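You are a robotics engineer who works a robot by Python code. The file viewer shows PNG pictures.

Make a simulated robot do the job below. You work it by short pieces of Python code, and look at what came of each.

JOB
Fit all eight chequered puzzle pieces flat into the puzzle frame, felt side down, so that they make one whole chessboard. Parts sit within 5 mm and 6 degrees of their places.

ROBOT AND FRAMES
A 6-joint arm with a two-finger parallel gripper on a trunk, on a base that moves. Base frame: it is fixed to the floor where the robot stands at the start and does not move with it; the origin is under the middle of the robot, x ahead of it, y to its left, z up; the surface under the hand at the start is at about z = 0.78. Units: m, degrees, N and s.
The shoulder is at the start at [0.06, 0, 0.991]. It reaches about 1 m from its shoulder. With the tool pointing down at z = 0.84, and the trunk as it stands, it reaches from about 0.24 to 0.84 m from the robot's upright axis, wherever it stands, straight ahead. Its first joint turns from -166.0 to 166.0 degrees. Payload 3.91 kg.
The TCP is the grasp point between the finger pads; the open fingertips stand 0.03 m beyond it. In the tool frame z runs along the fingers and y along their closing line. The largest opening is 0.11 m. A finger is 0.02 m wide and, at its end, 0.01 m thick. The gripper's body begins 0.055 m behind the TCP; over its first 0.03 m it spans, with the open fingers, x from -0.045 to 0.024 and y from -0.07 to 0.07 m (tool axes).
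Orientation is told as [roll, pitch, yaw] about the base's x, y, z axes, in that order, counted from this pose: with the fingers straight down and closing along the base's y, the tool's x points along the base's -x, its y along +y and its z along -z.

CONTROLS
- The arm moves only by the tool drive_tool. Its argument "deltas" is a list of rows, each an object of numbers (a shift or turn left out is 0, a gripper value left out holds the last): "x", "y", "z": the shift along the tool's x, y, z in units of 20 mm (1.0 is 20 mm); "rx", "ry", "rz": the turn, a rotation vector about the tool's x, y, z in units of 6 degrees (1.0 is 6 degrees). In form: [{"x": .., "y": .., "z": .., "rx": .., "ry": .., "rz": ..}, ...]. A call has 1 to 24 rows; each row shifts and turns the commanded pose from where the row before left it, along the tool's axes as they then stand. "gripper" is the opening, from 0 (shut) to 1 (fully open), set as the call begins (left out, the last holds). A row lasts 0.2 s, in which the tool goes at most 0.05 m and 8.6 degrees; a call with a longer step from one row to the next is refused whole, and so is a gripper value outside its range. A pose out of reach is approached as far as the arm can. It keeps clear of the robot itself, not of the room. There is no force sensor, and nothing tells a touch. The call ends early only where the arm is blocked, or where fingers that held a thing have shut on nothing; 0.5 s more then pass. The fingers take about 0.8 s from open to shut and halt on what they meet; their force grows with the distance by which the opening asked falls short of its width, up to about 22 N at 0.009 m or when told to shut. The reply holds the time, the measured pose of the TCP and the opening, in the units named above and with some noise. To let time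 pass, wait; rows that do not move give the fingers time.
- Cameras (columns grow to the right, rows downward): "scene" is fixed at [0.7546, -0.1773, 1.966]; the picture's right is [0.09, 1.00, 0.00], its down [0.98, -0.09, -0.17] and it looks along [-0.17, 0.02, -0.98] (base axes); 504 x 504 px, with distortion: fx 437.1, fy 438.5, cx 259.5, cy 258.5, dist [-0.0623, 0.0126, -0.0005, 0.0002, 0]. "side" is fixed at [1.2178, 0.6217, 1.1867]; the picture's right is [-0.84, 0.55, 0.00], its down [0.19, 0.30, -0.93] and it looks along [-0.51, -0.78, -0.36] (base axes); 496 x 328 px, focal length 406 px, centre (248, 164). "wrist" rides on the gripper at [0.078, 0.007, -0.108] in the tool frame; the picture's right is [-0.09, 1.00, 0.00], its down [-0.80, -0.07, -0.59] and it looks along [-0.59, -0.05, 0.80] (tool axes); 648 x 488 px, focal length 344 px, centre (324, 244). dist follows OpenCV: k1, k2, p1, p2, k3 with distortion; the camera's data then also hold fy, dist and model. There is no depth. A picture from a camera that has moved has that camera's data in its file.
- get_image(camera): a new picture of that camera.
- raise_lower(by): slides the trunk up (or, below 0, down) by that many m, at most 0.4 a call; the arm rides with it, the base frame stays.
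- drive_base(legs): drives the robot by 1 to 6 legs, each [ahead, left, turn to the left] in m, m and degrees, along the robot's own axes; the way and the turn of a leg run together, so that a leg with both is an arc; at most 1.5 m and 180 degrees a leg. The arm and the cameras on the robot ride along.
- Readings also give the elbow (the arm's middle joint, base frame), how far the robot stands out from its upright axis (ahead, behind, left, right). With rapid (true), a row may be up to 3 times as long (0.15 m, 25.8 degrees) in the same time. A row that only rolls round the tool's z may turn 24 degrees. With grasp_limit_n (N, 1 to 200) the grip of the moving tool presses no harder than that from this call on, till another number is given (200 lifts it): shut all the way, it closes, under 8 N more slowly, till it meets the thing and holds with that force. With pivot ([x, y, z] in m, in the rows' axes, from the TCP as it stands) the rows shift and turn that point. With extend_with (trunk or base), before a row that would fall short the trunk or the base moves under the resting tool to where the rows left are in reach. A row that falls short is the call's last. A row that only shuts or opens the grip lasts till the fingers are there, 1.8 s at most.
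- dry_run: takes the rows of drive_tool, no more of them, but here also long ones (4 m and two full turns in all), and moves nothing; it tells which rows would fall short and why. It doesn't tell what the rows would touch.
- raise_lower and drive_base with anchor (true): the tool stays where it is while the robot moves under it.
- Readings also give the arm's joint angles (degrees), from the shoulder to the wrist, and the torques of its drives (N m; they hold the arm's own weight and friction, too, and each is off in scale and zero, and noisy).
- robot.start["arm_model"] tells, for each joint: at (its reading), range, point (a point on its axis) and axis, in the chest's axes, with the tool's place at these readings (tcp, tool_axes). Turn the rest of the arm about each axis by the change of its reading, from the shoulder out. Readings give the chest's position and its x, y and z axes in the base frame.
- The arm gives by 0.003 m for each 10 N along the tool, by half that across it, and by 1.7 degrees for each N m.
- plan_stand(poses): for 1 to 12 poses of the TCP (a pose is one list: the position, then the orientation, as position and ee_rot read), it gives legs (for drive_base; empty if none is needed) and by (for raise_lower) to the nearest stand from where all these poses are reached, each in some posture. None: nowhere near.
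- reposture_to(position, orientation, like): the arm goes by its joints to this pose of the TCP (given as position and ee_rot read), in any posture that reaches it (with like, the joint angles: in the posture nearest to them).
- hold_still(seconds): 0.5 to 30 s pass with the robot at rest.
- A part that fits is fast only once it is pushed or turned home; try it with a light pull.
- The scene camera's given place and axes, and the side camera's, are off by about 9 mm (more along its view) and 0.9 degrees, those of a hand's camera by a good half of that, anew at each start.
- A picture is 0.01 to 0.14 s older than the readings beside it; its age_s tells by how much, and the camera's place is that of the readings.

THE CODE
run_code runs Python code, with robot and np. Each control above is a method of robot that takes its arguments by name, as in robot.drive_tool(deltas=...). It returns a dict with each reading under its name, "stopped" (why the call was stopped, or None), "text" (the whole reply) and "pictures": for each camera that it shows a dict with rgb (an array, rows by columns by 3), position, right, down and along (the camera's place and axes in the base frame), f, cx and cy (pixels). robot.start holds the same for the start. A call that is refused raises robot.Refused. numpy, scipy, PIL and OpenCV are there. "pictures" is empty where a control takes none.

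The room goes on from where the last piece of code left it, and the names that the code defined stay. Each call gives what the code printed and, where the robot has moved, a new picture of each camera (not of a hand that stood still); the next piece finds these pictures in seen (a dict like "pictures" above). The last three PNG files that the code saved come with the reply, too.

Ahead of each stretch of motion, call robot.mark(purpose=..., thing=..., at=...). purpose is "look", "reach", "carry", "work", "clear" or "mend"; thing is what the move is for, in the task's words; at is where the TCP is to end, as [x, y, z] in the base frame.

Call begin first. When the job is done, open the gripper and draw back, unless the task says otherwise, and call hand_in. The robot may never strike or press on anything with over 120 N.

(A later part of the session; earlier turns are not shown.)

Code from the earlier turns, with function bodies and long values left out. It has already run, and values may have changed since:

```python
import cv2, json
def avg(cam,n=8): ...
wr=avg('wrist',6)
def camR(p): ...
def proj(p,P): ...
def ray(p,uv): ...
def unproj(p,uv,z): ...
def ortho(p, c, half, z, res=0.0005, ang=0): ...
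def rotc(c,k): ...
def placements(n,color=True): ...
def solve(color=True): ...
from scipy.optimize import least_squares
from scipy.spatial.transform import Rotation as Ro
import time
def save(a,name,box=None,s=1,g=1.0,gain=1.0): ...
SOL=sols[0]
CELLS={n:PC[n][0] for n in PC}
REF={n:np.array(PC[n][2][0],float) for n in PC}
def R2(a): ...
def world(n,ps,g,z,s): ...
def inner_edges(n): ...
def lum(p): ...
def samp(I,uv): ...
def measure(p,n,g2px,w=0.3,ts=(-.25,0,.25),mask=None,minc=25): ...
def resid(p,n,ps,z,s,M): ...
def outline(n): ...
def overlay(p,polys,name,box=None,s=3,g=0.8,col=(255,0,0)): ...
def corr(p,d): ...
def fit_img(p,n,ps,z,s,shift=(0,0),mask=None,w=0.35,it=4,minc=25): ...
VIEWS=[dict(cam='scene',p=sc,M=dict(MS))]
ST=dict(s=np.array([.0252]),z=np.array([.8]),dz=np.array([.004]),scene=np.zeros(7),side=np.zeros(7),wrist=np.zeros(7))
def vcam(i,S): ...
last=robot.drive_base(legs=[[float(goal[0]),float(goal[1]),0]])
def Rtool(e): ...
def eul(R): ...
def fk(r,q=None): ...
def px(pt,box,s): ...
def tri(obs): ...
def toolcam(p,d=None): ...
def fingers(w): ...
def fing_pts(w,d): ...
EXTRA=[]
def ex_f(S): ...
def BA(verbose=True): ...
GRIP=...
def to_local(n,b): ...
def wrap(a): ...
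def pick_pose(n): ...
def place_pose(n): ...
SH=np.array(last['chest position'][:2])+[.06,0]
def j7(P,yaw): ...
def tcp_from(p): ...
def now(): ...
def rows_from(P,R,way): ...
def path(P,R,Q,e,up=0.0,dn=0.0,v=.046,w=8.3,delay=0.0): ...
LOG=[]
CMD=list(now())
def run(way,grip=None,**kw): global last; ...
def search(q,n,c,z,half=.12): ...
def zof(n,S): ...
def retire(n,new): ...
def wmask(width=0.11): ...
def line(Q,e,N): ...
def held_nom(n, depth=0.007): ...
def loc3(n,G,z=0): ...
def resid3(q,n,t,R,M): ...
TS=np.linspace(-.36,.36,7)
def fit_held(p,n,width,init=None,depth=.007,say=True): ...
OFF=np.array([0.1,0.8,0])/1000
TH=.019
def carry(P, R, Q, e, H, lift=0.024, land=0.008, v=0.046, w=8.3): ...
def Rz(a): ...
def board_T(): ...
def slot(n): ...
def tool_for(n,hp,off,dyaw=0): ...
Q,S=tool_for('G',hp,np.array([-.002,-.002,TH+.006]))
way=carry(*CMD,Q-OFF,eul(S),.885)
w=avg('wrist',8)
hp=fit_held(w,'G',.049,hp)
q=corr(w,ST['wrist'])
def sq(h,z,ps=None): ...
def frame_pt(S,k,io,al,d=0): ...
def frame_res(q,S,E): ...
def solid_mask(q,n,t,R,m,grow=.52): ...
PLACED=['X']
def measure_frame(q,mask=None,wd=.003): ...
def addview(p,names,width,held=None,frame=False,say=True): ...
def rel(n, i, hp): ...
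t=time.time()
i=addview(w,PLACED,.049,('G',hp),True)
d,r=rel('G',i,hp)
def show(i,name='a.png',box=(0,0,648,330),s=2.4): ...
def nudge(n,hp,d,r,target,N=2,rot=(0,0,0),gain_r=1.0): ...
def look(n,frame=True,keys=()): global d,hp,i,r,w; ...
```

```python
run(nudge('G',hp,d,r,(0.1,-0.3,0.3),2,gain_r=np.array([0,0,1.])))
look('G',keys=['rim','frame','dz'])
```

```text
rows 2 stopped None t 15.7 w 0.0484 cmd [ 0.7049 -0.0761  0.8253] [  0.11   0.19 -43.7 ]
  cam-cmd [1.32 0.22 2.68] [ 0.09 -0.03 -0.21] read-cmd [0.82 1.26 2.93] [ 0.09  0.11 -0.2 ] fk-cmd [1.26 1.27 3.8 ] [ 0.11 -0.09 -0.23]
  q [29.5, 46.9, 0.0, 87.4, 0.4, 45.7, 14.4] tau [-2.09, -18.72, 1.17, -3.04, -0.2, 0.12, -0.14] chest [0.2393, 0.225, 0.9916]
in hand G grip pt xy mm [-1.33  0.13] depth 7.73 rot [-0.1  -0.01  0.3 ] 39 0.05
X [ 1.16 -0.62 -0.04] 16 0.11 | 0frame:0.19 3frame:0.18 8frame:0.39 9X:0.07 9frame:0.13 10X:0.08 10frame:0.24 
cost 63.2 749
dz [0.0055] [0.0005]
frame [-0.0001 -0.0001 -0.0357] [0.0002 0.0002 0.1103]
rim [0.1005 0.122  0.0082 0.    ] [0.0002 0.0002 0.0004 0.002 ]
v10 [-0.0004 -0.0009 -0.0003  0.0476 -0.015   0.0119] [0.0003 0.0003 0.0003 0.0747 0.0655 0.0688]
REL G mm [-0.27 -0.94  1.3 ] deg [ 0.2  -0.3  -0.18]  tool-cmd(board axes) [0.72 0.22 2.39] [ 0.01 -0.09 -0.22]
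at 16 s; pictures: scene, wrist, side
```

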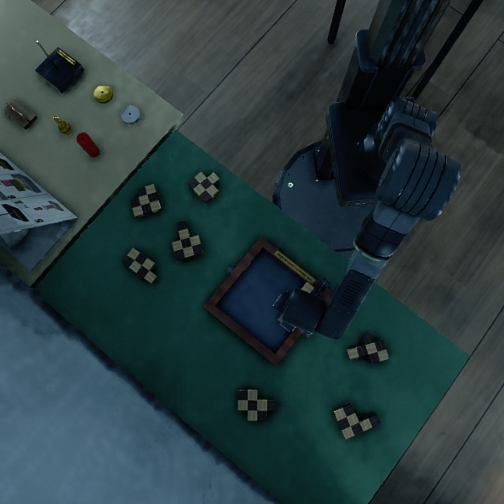

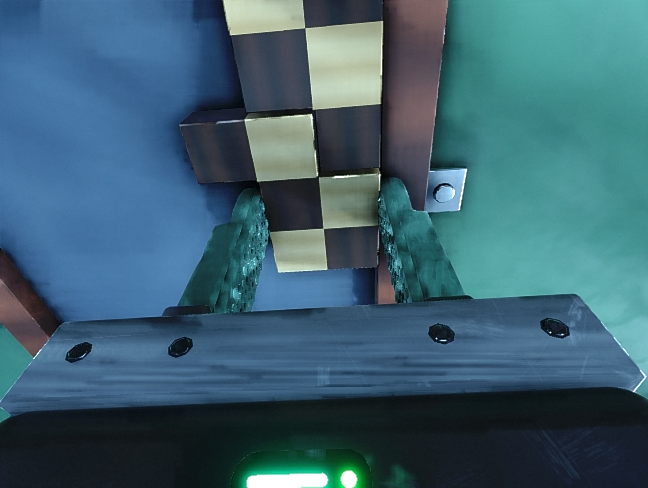

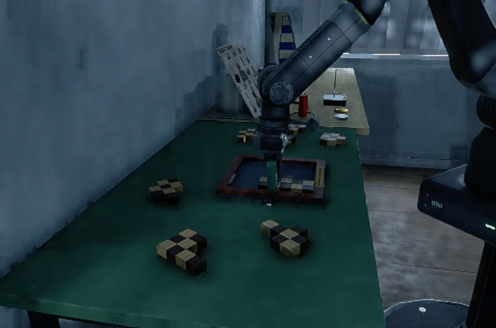

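```python
def check(names):
    global scn
    scn=avg('scene',8); c0=corr(scn,ST['scene']); ok=True
    for n in names:
        ps,M,e=fit_img(c0,n[0],ST[n],zof(n,ST),.025,w=.4)
        good=ps is not None and np.linalg.norm((ps-ST[n])[:2])<.002 and len(M)>=2*len(inner_edges(n[0])) and e<.25
        print(n,None if ps is None else ((ps-ST[n])*[1000,1000,1]).round(1),len(M),round(e,2),'ok' if good else 'CHECK',end=' | '); ok&=good
    print(); return ok
def register(n):
    tb,Rb=board_T(); ts,Rs=slot(n); ST[n+'_']=np.r_[(tb+Rb@(ts+d))[:2],ST['X'][2]+90*SOL[n][0]+r[2]]; PLACED.append(n+'_')
    PRI[n+'_']=(ST[n+'_']-ST['X']).copy()
PRI={}
EXTRA.append(lambda S:np.concatenate([np.zeros(0)]+[(S[k]-S['X']-v)/[.001,.001,.8] for k,v in PRI.items()]))
NAME=dict(A='seven squares, short stem',B='eight squares, block',C='eight squares, long stem',D='seven squares, two rows',E='eight squares, stepped',F='seven squares, branched',G='six squares',H='eight squares, L-shaped')
def nm(n): return 'chequered puzzle piece (%s)'%NAME[n]
def fl(a): return [float(x) for x in a]
def leave_and_reach(prev,n,rel_w,open_w):
    global w,i
    a,ya=pick_pose(n)
    robot.mark(purpose='clear',thing=nm(prev),at=fl(CMD[0]+[0,0,.02]))
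    if rel_w==open_w: run([tuple(CMD)],grip=rel_w); lift=.016
    else: run([tuple(CMD)]+line(CMD[0]+[0,0,.016],CMD[1],2),grip=rel_w); lift=.002
    robot.mark(purpose='reach',thing=nm(n),at=fl(a+[0,0,.023]))
    run(carry(*CMD,a+[0,0,.03+.008]-OFF,[0,0,ya],.872,lift=lift,land=.006),grip=open_w)
    w=avg('wrist',6); i=addview(w,[k for k in 'ABCDEFH' if k+'_' not in PLACED],open_w); BA(['z','wrist',n,'v%d'%i])
    return fit_held(w,n,open_w,depth=-.008)
assert check('ABCD')
register('G')
hp=leave_and_reach('G','A',.095,.095)
```

```text
A [ 0.  -0.1  0. ] 24 0.06 ok | B [ 0.  -0.  -0.2] 30 0.08 ok | C [-0.1  0.   0. ] 27 0.07 ok | D [ 0.  -0.1 -0.1] 24 0.05 ok | 
rows 1 stopped None t 16.9 w 0.0934 cmd [ 0.7049 -0.0761  0.8253] [  0.11   0.19 -43.7 ]
  cam-cmd [-0.7  -0.28  2.2 ] [ 0.13 -0.2   0.1 ] read-cmd [-0.28 -0.74  2.13] [ 0.09 -0.19  0.3 ] fk-cmd [0.03 1.17 3.71] [ 0.11 -0.31  0.13]
  q [29.5, 46.8, 0.0, 87.7, 0.3, 45.3, 14.1] tau [-2.74, -17.48, 1.19, -3.29, 0.14, -0.1, -0.04] chest [0.2389, 0.2248, 0.9916]
rows 13 stopped None t 20.7 w 0.0946 cmd [ 0.325  -0.275   0.8366] [ 0.    0.   35.98]
  cam-cmd [ 0.7  -0.56  1.86] [-0.09 -0.22 -0.1 ] read-cmd [ 0.75 -0.51  1.94] [-0.1  -0.3  -0.08] fk-cmd [0.56 0.34 1.74] [-0.16 -0.18 -0.04]
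  q [79.7, 45.3, 0.0, 88.4, 0.3, 46.2, -115.6] tau [-1.1, -19.02, 1.11, -4.12, -0.53, -0.18, -0.07] chest [0.2378, 0.2235, 0.9906]
A [-0.05  0.23  0.13] 32 0.1 | 0frame:0.19 3frame:0.18 8frame:0.39 9frame:0.13 10X:0.07 10frame:0.24 11A:0.08 
cost 64.5 790
z [0.7987] [0.0009]
wrist [ 0.001  -0.0005  0.0032  0.0075 -0.0157 -0.3478 -0.1665] [0.0003 0.0006 0.0009 0.1027 0.0905 0.072  0.0226]
A [ 0.325  -0.2741 36.0825] [0.0006 0.0004 0.1331]
v11 [-0.0001 -0.0001  0.0003  0.0011 -0.0039  0.0079] [0.0005 0.0004 0.0004 0.0755 0.0763 0.0776]
in hand A grip pt xy mm [0.13 1.79] depth -9.21 rot [ 0.12  0.41 -0.17] 56 0.065
at 21 s; pictures: scene, wrist, side
```

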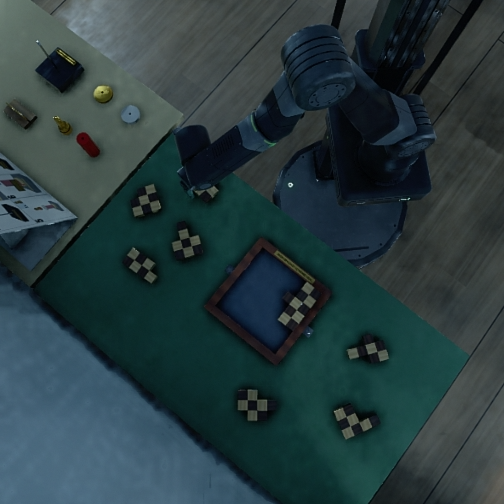

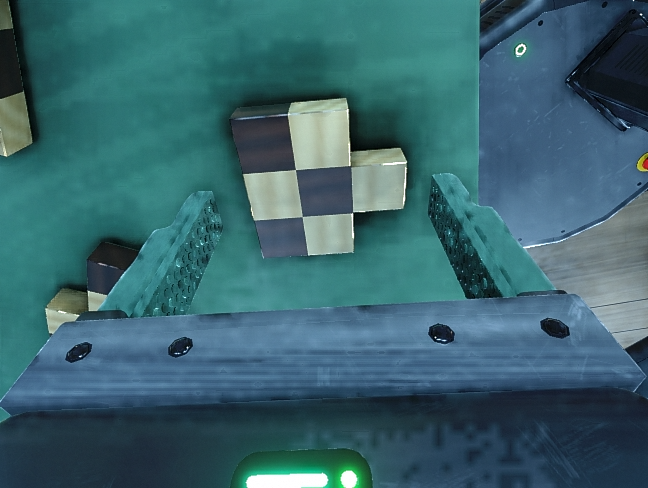

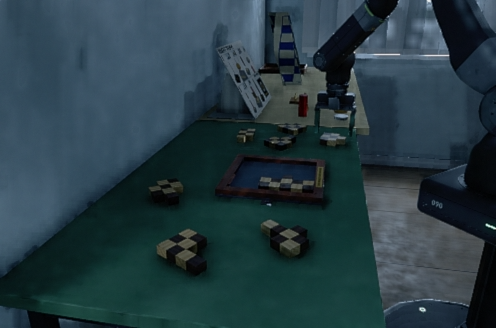

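```python
def grasp(n,hp,depth=.0058):
    t,R=hp; g=R@loc3(n,to_local(n,GRIP[n][0]))+t; Rn=held_nom(n)[1]
    yaw=Ro.from_matrix(R@Rn.T).as_rotvec()[2]
    assert np.abs(g[:2]).max()<.007 and abs(yaw)<.06 and .034<g[2]<.043
    Q=CMD[0]+CMD[1]@(g-[0,0,.03-depth])
    run(line(Q,CMD[1]@Ro.from_rotvec([0,0,yaw]).as_matrix(),3))
    run([tuple(CMD)],grip=0)
    wd=GRIP[n][1]*.025-.001
    assert abs(last['grip_width']-wd)<.003
    return fit_held(avg('wrist',6),n,wd,depth=depth)
def bring(n,hp,off,H=.882):
    Q,S=tool_for(n,hp,np.array([*off,0])/1000+[0,0,TH+.004])
    robot.mark(purpose='carry',thing=nm(n),at=fl(tool_for(n,hp,np.zeros(3))[0]))
    way=carry(*CMD,Q-OFF,eul(S),H,w=8.5)
    while way:
        k=len(way)-24 if len(way)>24 else 24
        run(way[:k]); way=way[k:]
        assert not last['stopped']
OFF=np.array([.3,.5,0])/1000
hp=grasp('A',hp)
check(PLACED)
bring('A',hp,(-1.5,-.4))
look('A',keys=['X','G_','dz']); show(i)
def lay():
    tb,Rb=board_T()
    for k in PLACED[1:]:
        ts,Rs=slot(k[0]); print(k,((Rb.T@(np.r_[ST[k][:2],tb[2]]-tb)-ts)*1000).round(2)[:2],round(wrap(ST[k][2]-ST['X'][2]-90*SOL[k[0]][0]),2),end=' | ')
    print()
lay()
```

```text
rows 3 stopped None t 21.6 w 0.0946 cmd [ 0.3239 -0.2736  0.8215] [ 0.    0.   36.16]
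  cam-cmd [1.25 2.21 1.81] [-0.15 -0.24 -0.27] read-cmd [1.21 1.82 1.95] [-0.1  -0.3  -0.26] fk-cmd [1.48 1.54 2.75] [-0.19 -0.24 -0.19]
  q [79.7, 46.6, 0.0, 89.1, 0.4, 44.2, -115.7] tau [-1.16, -18.86, 1.03, -4.36, -0.56, -0.23, -0.06] chest [0.2378, 0.2235, 0.9906]
rows 1 stopped None t 22.8 w 0.0738 cmd [ 0.3239 -0.2736  0.8215] [ 0.    0.   36.16]
  cam-cmd [0.97 2.55 1.51] [-0.1  -0.03  0.16] read-cmd [1.11 2.22 2.15] [-0.1  -0.1   0.04] fk-cmd [0.69 1.75 2.66] [-0.1  -0.05  0.12]
  q [79.7, 46.6, 0.0, 89.2, 0.1, 44.1, -115.8] tau [-0.69, -18.4, 0.95, -3.96, -0.52, -0.18, -0.1] chest [0.2378, 0.2236, 0.9906]
in hand A grip pt xy mm [0.66 0.15] depth 4.75 rot [0.14 0.31 0.1 ] 54 0.072
X [-0.6 -0.  -0.4] 15 0.04 ok | G_ [0.2 0.2 0.7] 18 0.05 ok | 
rows 23 stopped None t 28.6 w 0.0738 cmd [ 0.6212 -0.084   0.8524] [   0.14   -0.31 -133.94]
  cam-cmd [0.61 1.84 2.15] [-0.17  0.16 -0.05] read-cmd [1.05 0.16 2.75] [ 0.06 -0.09  0.14] fk-cmd [1.19 2.7  2.91] [ 0.09 -0.04  0.16]
  q [35.3, 38.9, 0.0, 97.9, -0.5, 43.0, 99.1] tau [-0.29, -16.34, 1.22, -4.36, -0.43, -0.05, -0.15] chest [0.2384, 0.2255, 0.9906]
in hand A grip pt xy mm [0.52 0.15] depth 4.66 rot [0.14 0.29 0.12] 54 0.066
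X [-0.94 -0.09 -0.29] 14 0.07 | G_ [-0.35 -0.1   0.29] 19 0.06 | 0frame:0.19 3frame:0.19 8frame:0.41 9frame:0.13 10frame:0.23 11A:0.07 12X:0.12 12G_:0.07 12frame:0.35 
cost 69.1 836
dz [0.0056] [0.0004]
X [ 0.6588 -0.1343 45.9741] [0.0003 0.0003 0.0945]
G_ [ 0.6939 -0.0815 46.1946] [0.0003 0.0003 0.1421]
v12 [ 0.     -0.0001 -0.0001 -0.0287  0.0798 -0.0308] [0.0004 0.0004 0.0004 0.0755 0.0689 0.072 ]
REL A mm [-0.19  0.03 24.87] deg [ 0.12 -0.11 -0.02]  tool-cmd(board axes) [1.85 0.63 2.22] [ 0.12 -0.13  0.02]
G_ [-0.14 -1.05] 0.22 |
at 29 s; pictures: scene, wrist, side, a.png
```

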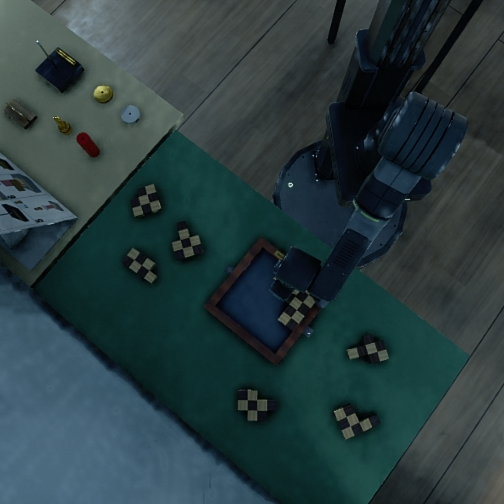

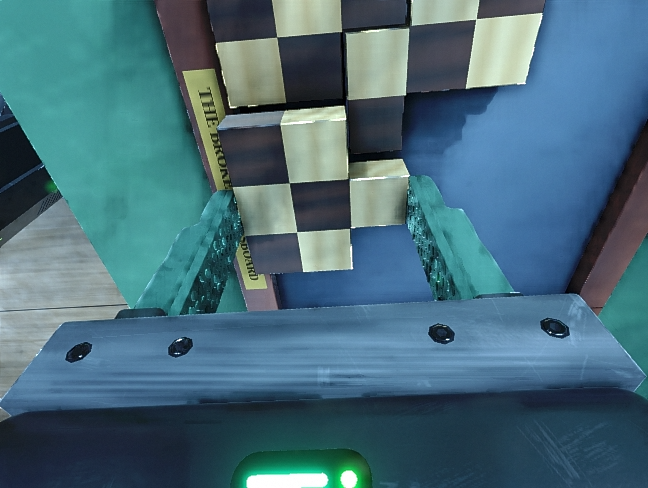

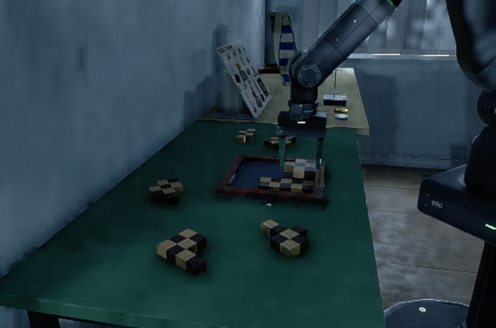

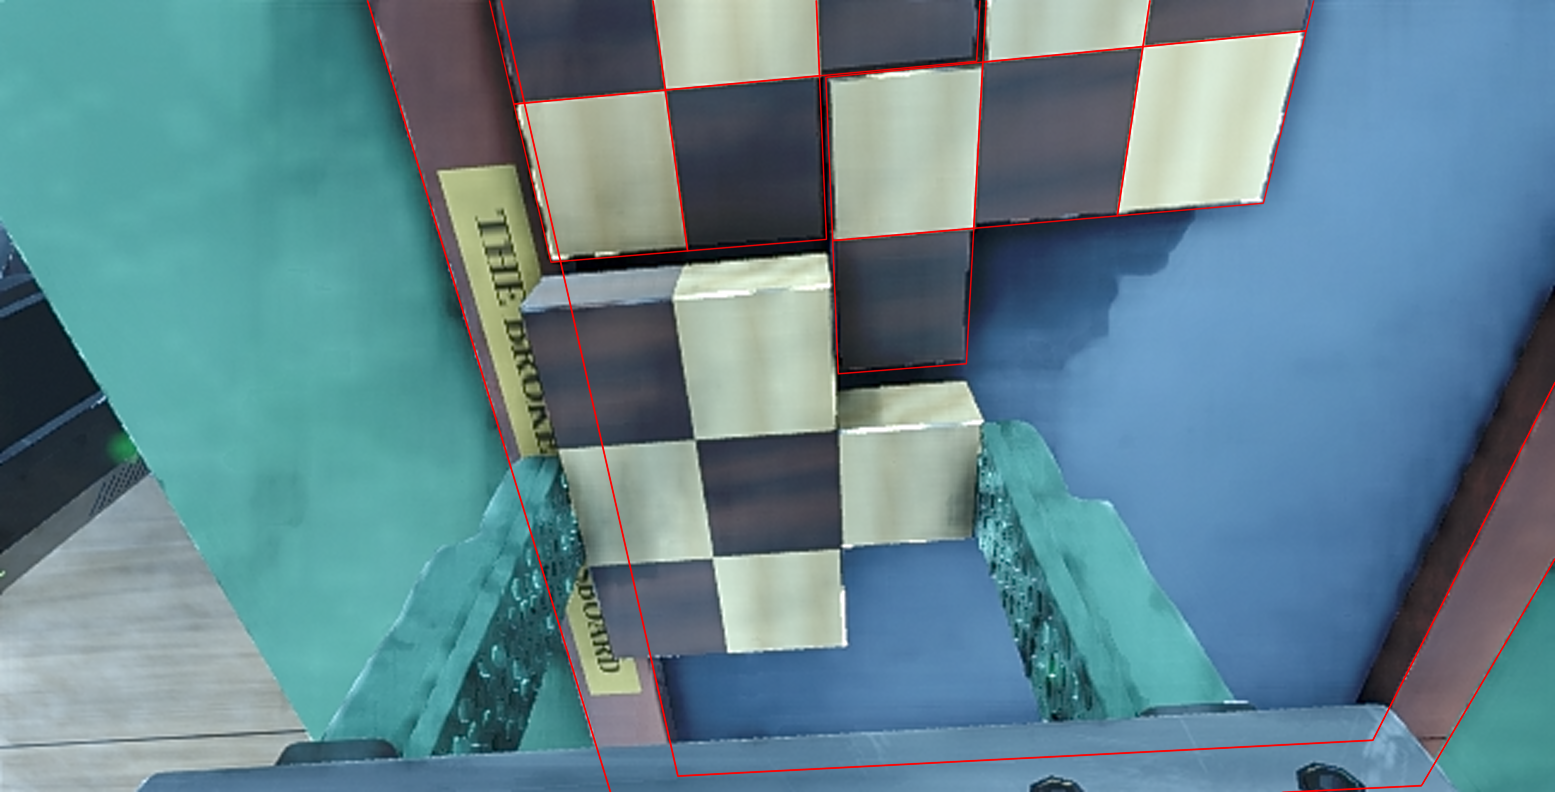

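```python
YZ=np.array([0,0,1.])
run(nudge('A',hp,d,r,(-0.5,-0.5,4),3,gain_r=0))
look('A'); lay()
```

```text
rows 3 stopped None t 29.6 w 0.0738 cmd [ 0.6213 -0.0845  0.8315] [   0.14   -0.31 -133.94]
  cam-cmd [-0.73  1.73 -0.05] [-0.16  0.06  0.  ] read-cmd [-0.52  1.75  0.01] [-0.04  0.01 -0.06] fk-cmd [-0.64  2.33  0.87] [-0.01 -0.1  -0.04]
  q [35.5, 41.6, 0.0, 98.5, -0.6, 39.8, 99.2] tau [-0.24, -17.72, 1.05, -3.45, -0.43, -0.16, -0.14] chest [0.2385, 0.2254, 0.9906]
in hand A grip pt xy mm [0.69 0.12] depth 4.78 rot [0.09 0.24 0.07] 54 0.065
X [-0.03  0.13  0.12] 13 0.08 | G_ [-0.19  0.53  0.12] 17 0.1 | 0frame:0.19 3frame:0.18 8frame:0.40 9frame:0.13 10frame:0.24 12X:0.10 12G_:0.08 12frame:0.40 13X:0.08 13G_:0.10 13frame:0.24 
cost 73.6 875
v13 [ 0.0003  0.0002 -0.0003  0.0087 -0.0791  0.0938] [0.0003 0.0004 0.0003 0.0734 0.0632 0.0604]
REL A mm [-1.44  0.47  2.25] deg [ 0.11 -0.   -0.13]  tool-cmd(board axes) [0.77 1.62 0.35] [ 0.16 -0.07 -0.12]
G_ [-0.03 -1.02] 0.3 |
at 30 s; pictures: scene, wrist, side
```

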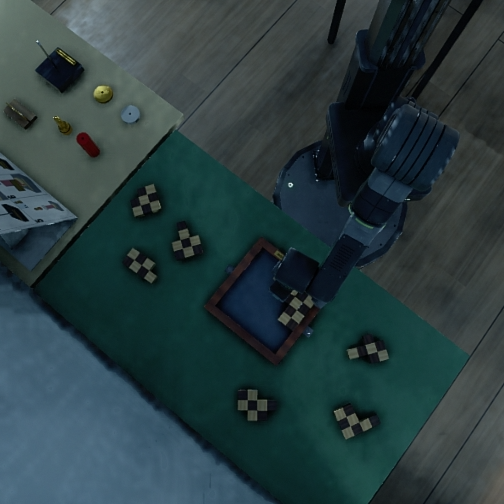

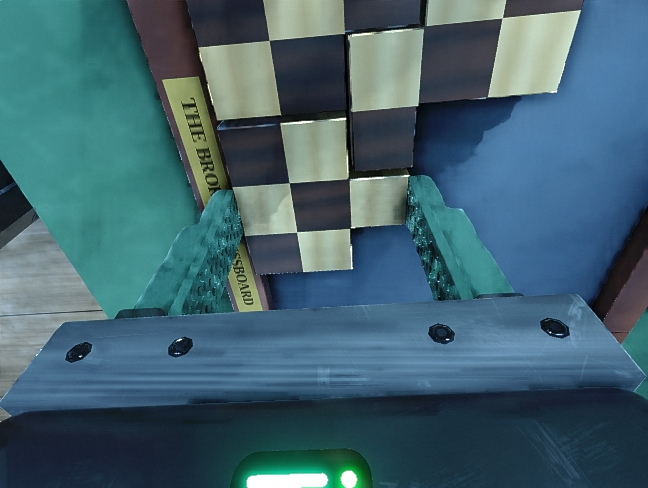

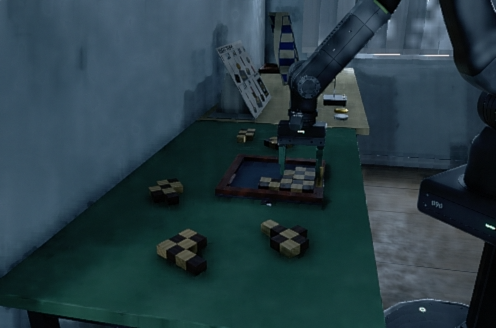

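```python
run(nudge('A',hp,d,r,(1.1,0.3,0.3),2,gain_r=0))
look('A'); lay()
```

```text
rows 2 stopped None t 30.2 w 0.0738 cmd [ 0.6232 -0.0828  0.8295] [   0.14   -0.31 -133.94]
  cam-cmd [-0.98  1.04  2.78] [-0.1  -0.08 -0.17] read-cmd [-0.91  2.14  1.27] [-0.04  0.01 -0.06] fk-cmd [-1.1   1.83  2.24] [-0.   -0.15 -0.07]
  q [35.2, 41.7, 0.0, 98.5, -0.7, 39.7, 99.6] tau [-2.54, -17.34, 0.98, -3.1, -0.08, -0.09, -0.04] chest [0.2383, 0.2252, 0.9907]
in hand A grip pt xy mm [0.75 0.14] depth 4.83 rot [0.1  0.24 0.07] 54 0.065
X [-0.67 -0.3  -0.1 ] 14 0.21 | G_ [-0.11 -0.78  0.25] 20 0.34 | 0frame:0.19 3frame:0.18 8frame:0.41 9frame:0.13 10frame:0.23 12frame:0.40 13X:0.07 13G_:0.11 13frame:0.22 14X:0.10 14G_:0.10 14frame:0.15 
cost 77.8 918
v14 [ 0.     -0.0008  0.0007  0.0225 -0.027  -0.0259] [0.0003 0.0003 0.0003 0.0724 0.0608 0.0545]
REL A mm [0.75 0.06 1.54] deg [ 0.09  0.11 -0.16]  tool-cmd(board axes) [0.37 1.45 1.74] [ 0.14  0.05 -0.17]
G_ [-0.01 -1.02] 0.26 |
at 30 s; pictures: scene, wrist, side
```

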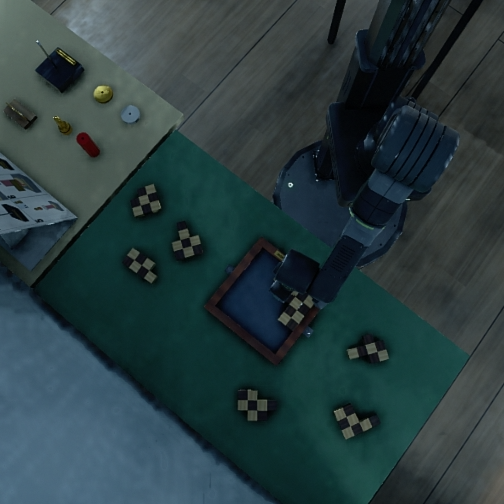

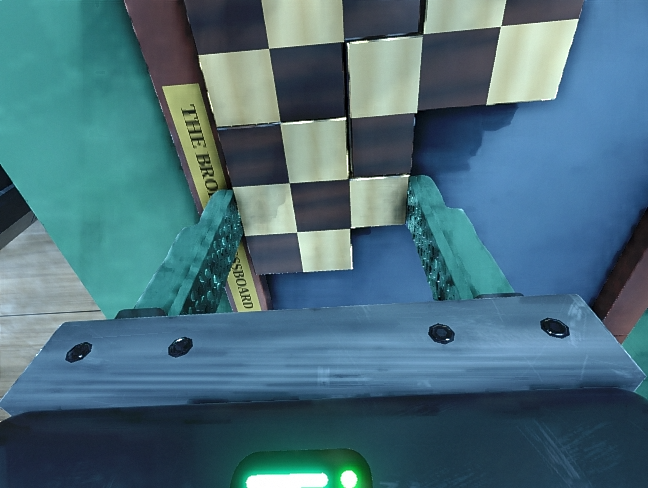

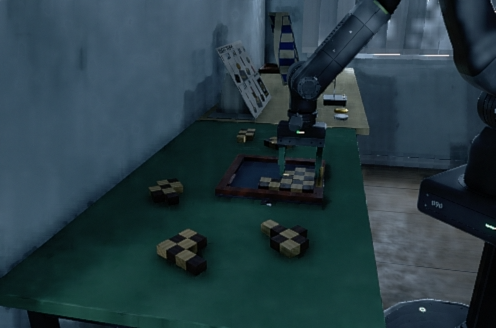

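```python
assert check('EFH')
a,ya=pick_pose('H'); print(len(carry(*CMD,a+[0,0,.038],[0,0,ya],.872,lift=.016,land=.006)))
register('A')
hp=leave_and_reach('A','H',.084,.084)
check(PLACED+list('BCDEF'))
```

```text
E [-0.   0.  -0.1] 27 0.12 ok | F [-0.   0.  -0.1] 21 0.07 ok | H [ 0.  0. -0.] 27 0.07 ok | 
21
rows 1 stopped None t 31.0 w 0.0842 cmd [ 0.6232 -0.0828  0.8295] [   0.14   -0.31 -133.94]
  cam-cmd [-0.03  2.79  2.08] [-0.1   0.   -0.12] read-cmd [-0.71  1.74  0.27] [-0.04  0.01 -0.06] fk-cmd [0.27 3.44 1.31] [-0.01 -0.09 -0.03]
  q [35.0, 41.8, 0.0, 98.5, -0.6, 39.6, 99.7] tau [-0.35, -17.17, 1.05, -3.64, -0.39, -0.03, -0.14] chest [0.2384, 0.2254, 0.9906]
rows 21 stopped None t 35.6 w 0.0842 cmd [0.984  0.0351 0.8369] [ 0.    0.   17.69]
  cam-cmd [1.21 3.46 3.15] [-0.02  0.11  0.29] read-cmd [0.84 2.95 1.4 ] [-0.1   0.    0.31] fk-cmd [0.64 3.92 3.81] [-0.18 -0.01  0.4 ]
  q [10.3, 67.5, 0.0, 39.9, -0.1, 72.4, -28.1] tau [-0.66, -27.93, 1.14, -7.25, -0.74, -0.04, -0.12] chest [0.2396, 0.2254, 0.9915]
H [ 0.93  0.89 -0.32] 32 0.1 | 0frame:0.19 3frame:0.18 8frame:0.41 9frame:0.13 10frame:0.23 12frame:0.40 13frame:0.22 14X:0.10 14G_:0.10 14frame:0.16 15H:0.10 
cost 81.4 959
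z [0.799] [0.0009]
wrist [ 0.0007 -0.0007  0.0026 -0.039   0.0775 -0.3724 -0.1602] [0.0002 0.0005 0.0007 0.0925 0.0607 0.0646 0.0182]
H [ 0.983   0.0487 17.4456] [0.0003 0.0003 0.1202]
v15 [-0.0004 -0.0005 -0.0003  0.0347  0.0093 -0.0201] [0.0004 0.0004 0.0004 0.075  0.0744 0.0763]
in hand H grip pt xy mm [ 0.76 -1.93] depth -11.03 rot [ 0.3  -0.4   0.61] 56 0.078
X [-0.7 -0.1 -0.4] 15 0.04 ok | G_ [0.  0.1 0.1] 18 0.05 ok | A_ [-0.1 -0.3  0. ] 24 0.05 ok | B [-0.  -0.  -0.3] 30 0.07 ok | C [-0.  0.  0.] 27 0.07 ok | D [ 0.  -0.1 -0.1] 24 0.05 ok | E [ 0.   0.  -0.1] 27 0.12 ok | F [-0.1 -0.  -0.1] 21 0.07 ok |
at 36 s; pictures: scene, wrist, side
```

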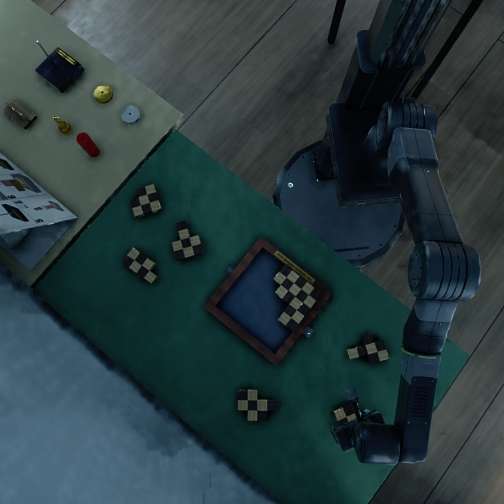

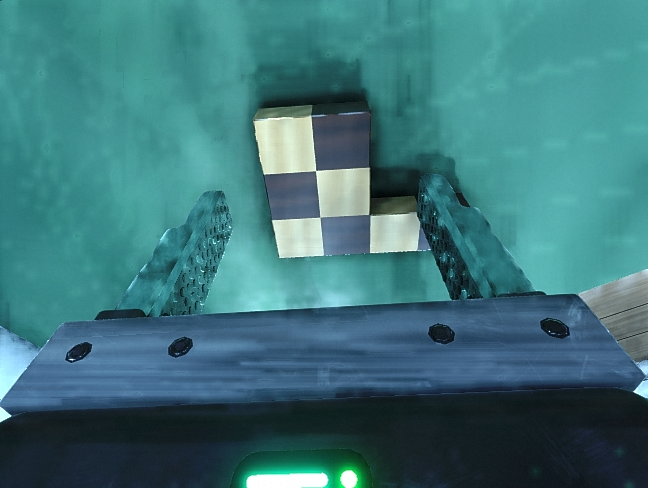

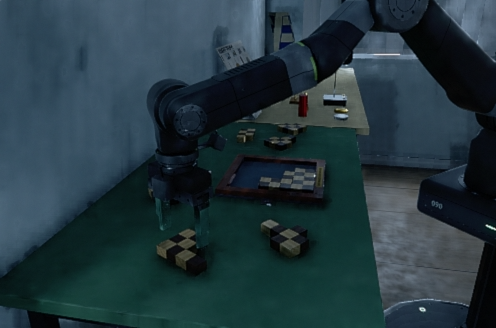

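```python
def upd_off(k=4):
    global OFF
    OFF=np.mean([(b[0]+np.array(c['position']))/2-a[0] for a,b,c in LOG[-k:]],0); print('OFF',(OFF*1000).round(1))
hp=grasp('H',hp,.006)
upd_off(6)
bring('H',hp,(-1.0,-1.5))
look('H',keys=['rim','frame']); show(i); lay()
```

```text
rows 3 stopped None t 36.5 w 0.0842 cmd [0.9838 0.0331 0.8199] [ 0.    0.   17.08]
  cam-cmd [0.31 1.57 1.68] [-0.2   0.06  0.31] read-cmd [-1.63  0.82  1.13] [0.   0.   0.42] fk-cmd [-0.62  3.72  1.86] [-0.13  0.08  0.51]
  q [10.5, 68.8, 0.0, 40.4, -0.1, 70.7, -27.8] tau [-0.56, -27.65, 1.25, -6.59, -0.76, -0.16, -0.15] chest [0.2396, 0.2254, 0.9914]
rows 1 stopped None t 38.1 w 0.0482 cmd [0.9838 0.0331 0.8199] [ 0.    0.   17.08]
  cam-cmd [1.7 3.  1.1] [0.04 0.09 0.03] read-cmd [-1.43  1.22  1.43] [0.1  0.2  0.12] fk-cmd [-0.02  4.03  2.22] [-0.    0.12  0.18]
  q [10.5, 68.9, 0.0, 40.1, 0.0, 71.0, -27.5] tau [-0.22, -27.74, 1.09, -6.86, -0.78, -0.14, -0.1] chest [0.2396, 0.2254, 0.9914]
in hand H grip pt xy mm [3.78 0.41] depth 13.69 rot [0.68 3.76 0.28] 44 0.069
OFF [-0.2  2.   1.4]
rows 21 stopped None t 42.7 w 0.0482 cmd [ 0.5614 -0.1305  0.8429] [   0.67   -3.76 -133.73]
  cam-cmd [1.28 1.59 0.99] [-0.09 -0.06  0.06] read-cmd [1.46 1.71 1.22] [-0.07 -0.04  0.23] fk-cmd [-0.07  2.88  2.11] [-0.11 -0.12  0.09]
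  q [43.4, 39.6, 0.0, 100.8, -6.1, 39.2, 95.2] tau [-0.19, -17.55, 1.37, -3.85, -0.46, -0.03, -0.12] chest [0.2385, 0.2248, 0.9913]
in hand H grip pt xy mm [13.97  1.44] depth 30.91 rot [ 1.15 13.63  0.7 ] 40 0.059
A_ [ 1.04 -0.74  0.38] 13 0.06 | 0frame:0.19 3frame:0.18 8frame:0.43 9frame:0.13 10frame:0.21 12frame:0.38 13frame:0.22 14frame:0.16 15H:0.10 16A_:0.11 16frame:0.22 
cost 83.5 986
frame [-0.0001 -0.0001 -0.0692] [0.0001 0.0001 0.0824]
rim [ 0.1006  0.122   0.0085 -0.    ] [0.0001 0.0001 0.0002 0.002 ]
v16 [-0.0003  0.0002  0.0001 -0.0159 -0.0086  0.0037] [0.0005 0.0004 0.0005 0.0745 0.079  0.0752]
REL H mm [10.88 -3.25 38.72] deg [ 0.58 -9.8  -0.35]  tool-cmd(board axes) [1.88 0.5  1.07] [0.09 0.07 0.04]
G_ [-0.01 -1.01] 0.25 | A_ [ 0.77 -0.77] 0.28 |
at 43 s; pictures: scene, wrist, side, a.png
```

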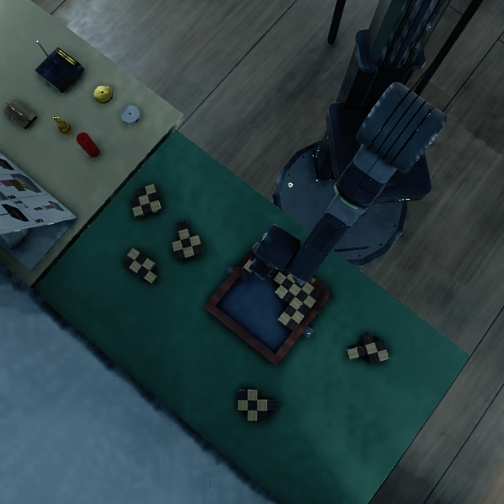

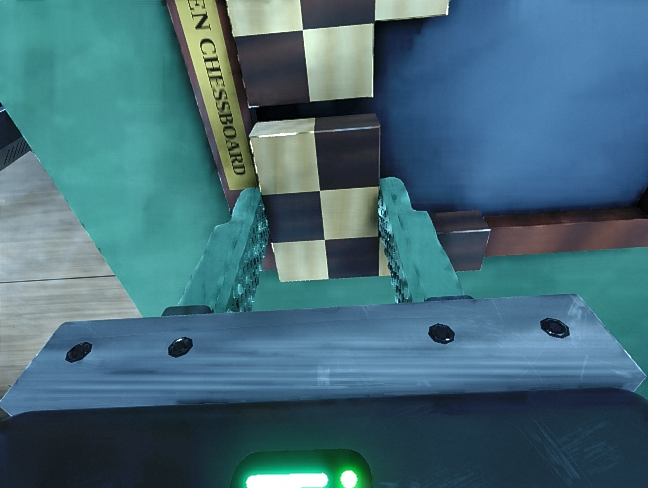

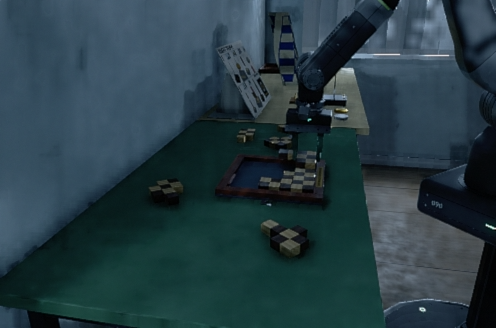

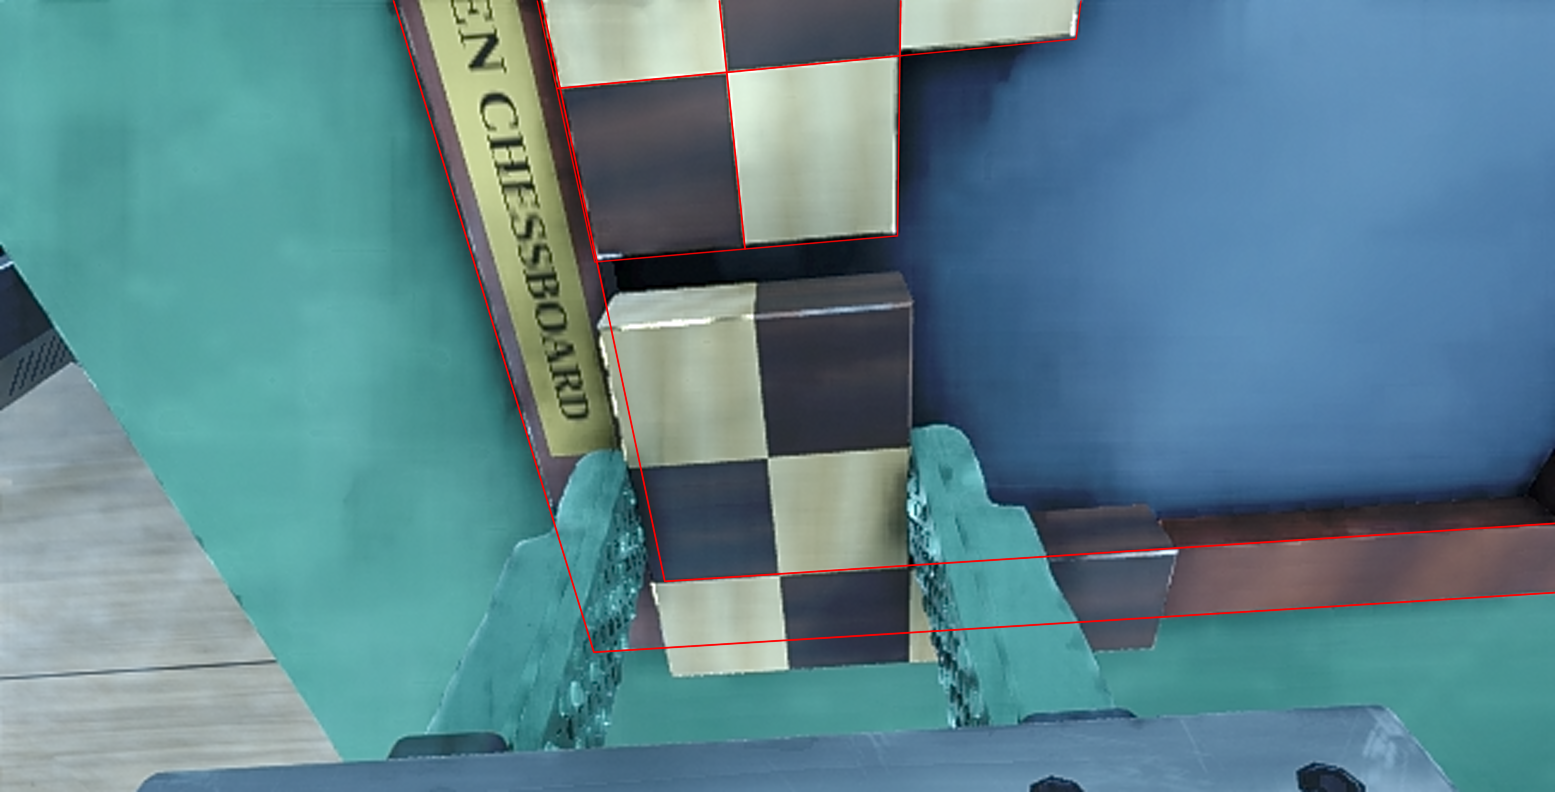

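```python
def outer_edges(n):
    return [(np.array(c)+np.array(d)/2,np.array(d,float)) for c in CELLS[n] for d in((1,0),(0,1),(-1,0),(0,-1)) if (c[0]+d[0],c[1]+d[1]) not in CELLS[n]]
INSET=.024
def measure_outer(q,n,t,R,mask,w=.12):
    I=q['rgb'].astype(float); H,W=I.shape[:2]; out=[]; r=np.linspace(-w,w,41); g2=lambda G:proj(q,loc3(n,G)@R.T+t); m=mask.astype(float); offs=[]
    for c,nn in outer_edges(n):
        view=q['position']-(R@loc3(n,c)+t); view/=np.linalg.norm(view)
        if view@(R@np.r_[nn,0])>-.03: continue
        tt=np.array([-nn[1],nn[0]]); c=c-nn*INSET
        for u in(-.3,-.1,.1,.3):
            uv=g2(c+tt*(u+np.linspace(-.07,.07,5))[:,None,None]+nn*r[None,:,None])
            if uv.min()<1 or uv[...,0].max()>W-2 or uv[...,1].max()>H-2 or samp(m,uv).max()>0: continue
            pr=np.stack([samp(I[...,k],uv).mean(0) for k in range(3)],-1)@[.3,.59,.11]; a=np.median(pr[:8]); b=np.median(pr[-8:])
            if abs(b-a)<25: continue
            s=(pr-a)/(b-a); k=np.where((s[:-1]<.5)&(s[1:]>=.5))[0]
            if len(k)!=1 or s.max()>1.35 or s.min()<-.35: continue
            k=k[0]; rr=r[k]+(.5-s[k])/(s[k+1]-s[k])*(r[1]-r[0]); offs.append(rr*25)
            out.append([*(c+tt*u),*(nn*np.sign(b-a)),*g2(c+tt*u+nn*rr)])
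    return np.array(out).reshape(-1,6),np.array(offs)
for j,n,wd in((6,'G',.074),(7,'G',.074),(11,'A',.095),(15,'H',.084)):
    Mo,o=measure_outer(vcam(j,ST),n,np.r_[ST[n][:2],ST['z'][0]],Rz(ST[n][2]),wmask(wd)); print(j,n,len(o),o.mean().round(3),o.std().round(3),o.round(2))
def fit_held(p,n,width,init=None,depth=.006,say=True,tilt=.35):
    q=toolcam(p); t0,Rn=held_nom(n,depth); t,R=init or (t0,Rn); mk=wmask(width)
    for it in range(4):
        M=measure(q,n,lambda G:proj(q,loc3(n,G)@R.T+t),w=.3 if it<2 else .1,ts=TS if it else(-.2,0,.2),mask=mk); wt=np.ones(len(M))
        if it>=1: Mo,_=measure_outer(q,n,t,R,mk); M=np.r_[M,Mo]; wt=np.r_[wt,np.full(len(Mo),.5)]
        def f(x):
            Rx=Ro.from_rotvec(x[3:6]).as_matrix()@R
            return np.r_[(resid3(q,n,t+x[:3],Rx,M)-x[6])*wt,np.degrees(Ro.from_matrix(Rx@Rn.T).as_rotvec()[:2])/tilt*.2,(x[6]+.17)*3]
        r=least_squares(f,np.zeros(7),x_scale=[.001]*3+[.01]*3+[.1],loss='soft_l1',f_scale=.3); t=t+r.x[:3]; R=Ro.from_rotvec(r.x[3:6]).as_matrix()@R
    g=R@loc3(n,to_local(n,GRIP[n][0]))+t
    if say: print('in hand',n,'grip pt xy mm',(g[:2]*1000).round(2),'depth',round(30-g[2]*1000,2),'rot',np.degrees(Ro.from_matrix(R@Rn.T).as_rotvec()).round(2),len(M),len(Mo),r.fun[:len(M)].std().round(3))
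    return t,R
fit_held(w,'H',.049,tilt=3); hp=fit_held(w,'H',.049); d,r=rel('H',i,hp)
overlay(toolcam(w),[x for z in(0,-.0185) for x in loc3('H',outline('H'),z)@hp[1].T+hp[0]],'a.png',(210,70,520,300),5)
check(PLACED)
```

```text
6 G 17 0.023 0.135 [ 0.07 -0.22 -0.24 -0.02 -0.1  -0.    0.04 -0.12 -0.09  0.09  0.21  0.08  0.13  0.18  0.1   0.21  0.07]
7 G 21 -0.059 0.122 [ 0.02 -0.06 -0.16 -0.22 -0.25 -0.18 -0.13 -0.11 -0.15  0.31 -0.09 -0.05 -0.01 -0.03 -0.09 -0.1  -0.01 -0.06  0.16  0.03 -0.04]
11 A 16 0.114 0.199 [ 0.25  0.    0.    0.06  0.5   0.27  0.41  0.02 -0.02  0.03 -0.01  0.13  0.49 -0.1  -0.04 -0.16]
15 H 20 0.048 0.099 [-0.09 -0.06  0.12  0.06  0.09  0.01  0.04 -0.03 -0.04 -0.08 -0.04 -0.1   0.17  0.21  0.14  0.14  0.17  0.03  0.18  0.05]
in hand H grip pt xy mm [1.15 0.14] depth 9.11 rot [0.34 0.81 0.05] 56 10 0.066
in hand H grip pt xy mm [0.66 0.09] depth 8.27 rot [0.28 0.27 0.03] 56 10 0.072
REL H mm [-3.83 -2.24 17.79] deg [-0.31  3.56  0.28]  tool-cmd(board axes) [1.88 0.5  1.07] [0.09 0.07 0.04]
X [-0.6 -0.1 -0.3] 15 0.03 ok | G_ [0.  0.1 0.1] 18 0.05 ok | A_ [-0.6  0.  -0.9] 20 0.19 ok |
at 43 s; pictures: a.png
```

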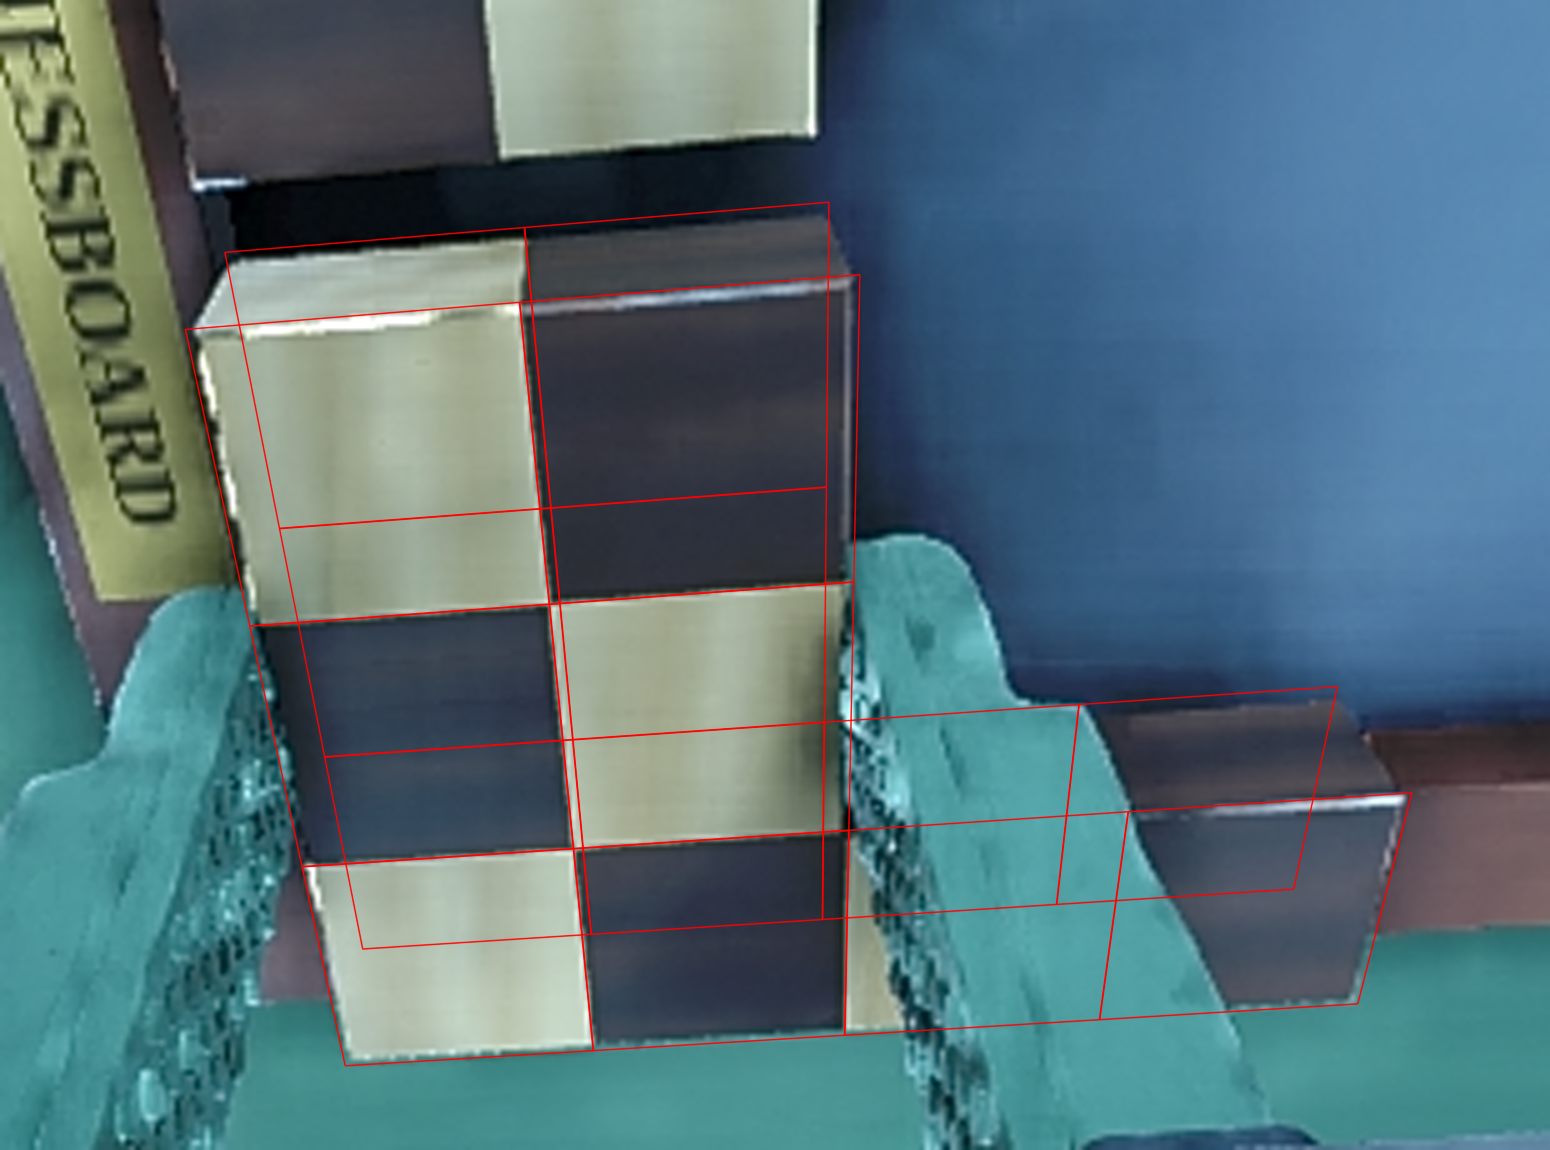

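```python
run(nudge('H',hp,d,r,(0.6,-1.3,15.5),3))
look('H'); lay()
```

```text
rows 3 stopped None t 43.8 w 0.0482 cmd [ 0.563  -0.1277  0.8408] [   0.37   -0.19 -134.01]
  cam-cmd [-0.67  2.58  3.12] [ 0.18 -0.17  0.04] read-cmd [1.15 1.38 0.78] [ 0.13 -0.11  0.21] fk-cmd [0.89 2.63 3.53] [ 0.31 -0.23  0.21]
  q [44.5, 39.6, 0.0, 99.7, -0.6, 40.0, 90.0] tau [-0.28, -17.41, 1.08, -3.56, -0.57, -0.16, -0.14] chest [0.2384, 0.2249, 0.9913]
in hand H grip pt xy mm [0.61 0.08] depth 8.19 rot [0.31 0.23 0.04] 58 12 0.073
A_ [-1.68  0.57 -0.19] 15 0.16 | 0frame:0.19 3frame:0.19 8frame:0.43 9frame:0.14 10frame:0.22 12frame:0.37 13frame:0.22 14frame:0.16 16A_:0.11 16frame:0.22 17A_:0.13 17frame:0.29 
cost 89.1 1017
v17 [ 0.0008 -0.0008  0.0002  0.0337  0.0413 -0.0151] [0.0004 0.0003 0.0004 0.0737 0.0761 0.0688]
REL H mm [ 0.53 -0.62 16.71] deg [-0.27  0.1   0.  ]  tool-cmd(board axes) [1.88 1.32 2.43] [-0.21  0.14  0.08]
G_ [-0.02 -1.  ] 0.25 | A_ [ 0.7  -0.13] 0.22 |
at 44 s; pictures: scene, wrist, side
```

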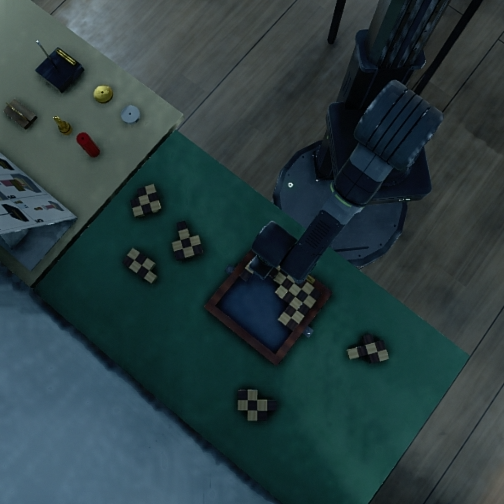

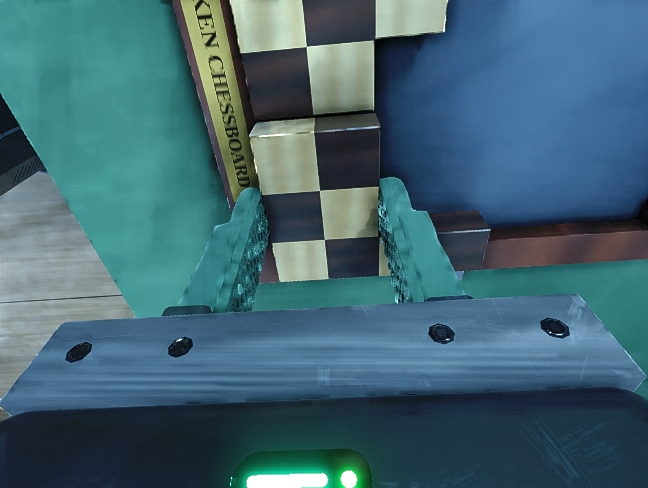

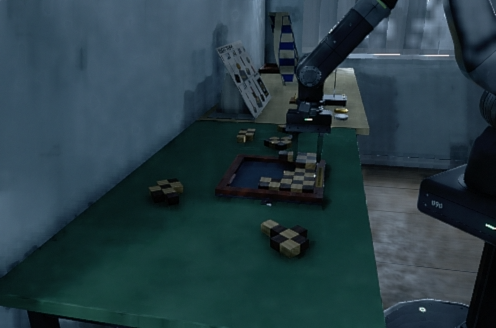

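```python
run(nudge('H',hp,d,r,(0.9,-0.9,7),2,gain_r=0))
look('H')
if d[2]<.009 and np.abs(r).max()<1:
    run(nudge('H',hp,d,r,(-1.2,1.0,2.0),2,gain_r=0))
    look('H'); lay()
```

```text
rows 2 stopped None t 44.6 w 0.0482 cmd [ 0.5635 -0.1276  0.8311] [   0.37   -0.19 -134.01]
  cam-cmd [0.62 1.45 1.49] [ 0.19 -0.21  0.04] read-cmd [-0.11  0.71  2.39] [ 0.13 -0.31  0.21] fk-cmd [0.56 2.47 3.43] [ 0.3  -0.21  0.22]
  q [44.5, 40.8, 0.0, 99.9, -0.6, 38.6, 90.0] tau [-0.65, -17.08, 1.33, -3.48, -0.52, -0.23, -0.1] chest [0.2385, 0.2248, 0.9913]
in hand H grip pt xy mm [0.67 0.09] depth 8.22 rot [0.22 0.15 0.01] 58 12 0.074
A_ [ 0.78 -0.64 -0.12] 14 0.08 | 0frame:0.19 3frame:0.19 8frame:0.43 9frame:0.14 10frame:0.24 12frame:0.37 13frame:0.21 14frame:0.16 16frame:0.21 17A_:0.12 17frame:0.29 18A_:0.11 18frame:0.27 
cost 92.3 1048
v18 [-0.0006  0.0003 -0.0003 -0.0184 -0.0129 -0.0216] [0.0004 0.0003 0.0003 0.0722 0.0751 0.0616]
REL H mm [ 0.47 -0.96  6.67] deg [-0.31  0.27 -0.01]  tool-cmd(board axes) [1.41 1.2  1.98] [-0.16  0.23  0.05]
rows 2 stopped None t 45.4 w 0.0482 cmd [ 0.5609 -0.1275  0.8264] [   0.37   -0.19 -134.01]
  cam-cmd [0.56 2.16 2.09] [ 0.07 -0.01  0.01] read-cmd [1.15 2.55 0.76] [ 0.13 -0.01  0.11] fk-cmd [0.38 3.22 2.54] [ 0.11 -0.04  0.11]
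  q [44.8, 41.4, 0.0, 100.2, -0.3, 37.9, 89.6] tau [0.97, -16.56, 1.02, -3.55, -0.89, -0.08, -0.21] chest [0.2386, 0.2251, 0.9914]
in hand H grip pt xy mm [0.65 0.09] depth 8.21 rot [0.25 0.16 0.01] 55 9 0.073
A_ [-0.12  0.11 -0.08] 14 0.05 | 0frame:0.19 3frame:0.19 8frame:0.42 9frame:0.14 10frame:0.25 12frame:0.38 13frame:0.22 14frame:0.16 16frame:0.22 17frame:0.29 18A_:0.11 18frame:0.27 19A_:0.12 19frame:0.19 
cost 94.0 1079
v19 [ 0.0001 -0.0001  0.0001  0.0121  0.0053  0.0014] [0.0003 0.0003 0.0003 0.0719 0.0745 0.06  ]
REL H mm [-0.63  0.77  1.89] deg [-0.2   0.03 -0.05]  tool-cmd(board axes) [1.92 0.94 1.93] [-0.07  0.    0.01]
G_ [-0.02 -1.  ] 0.23 | A_ [ 0.67 -0.34] 0.19 |
at 45 s; pictures: scene, wrist, side
```

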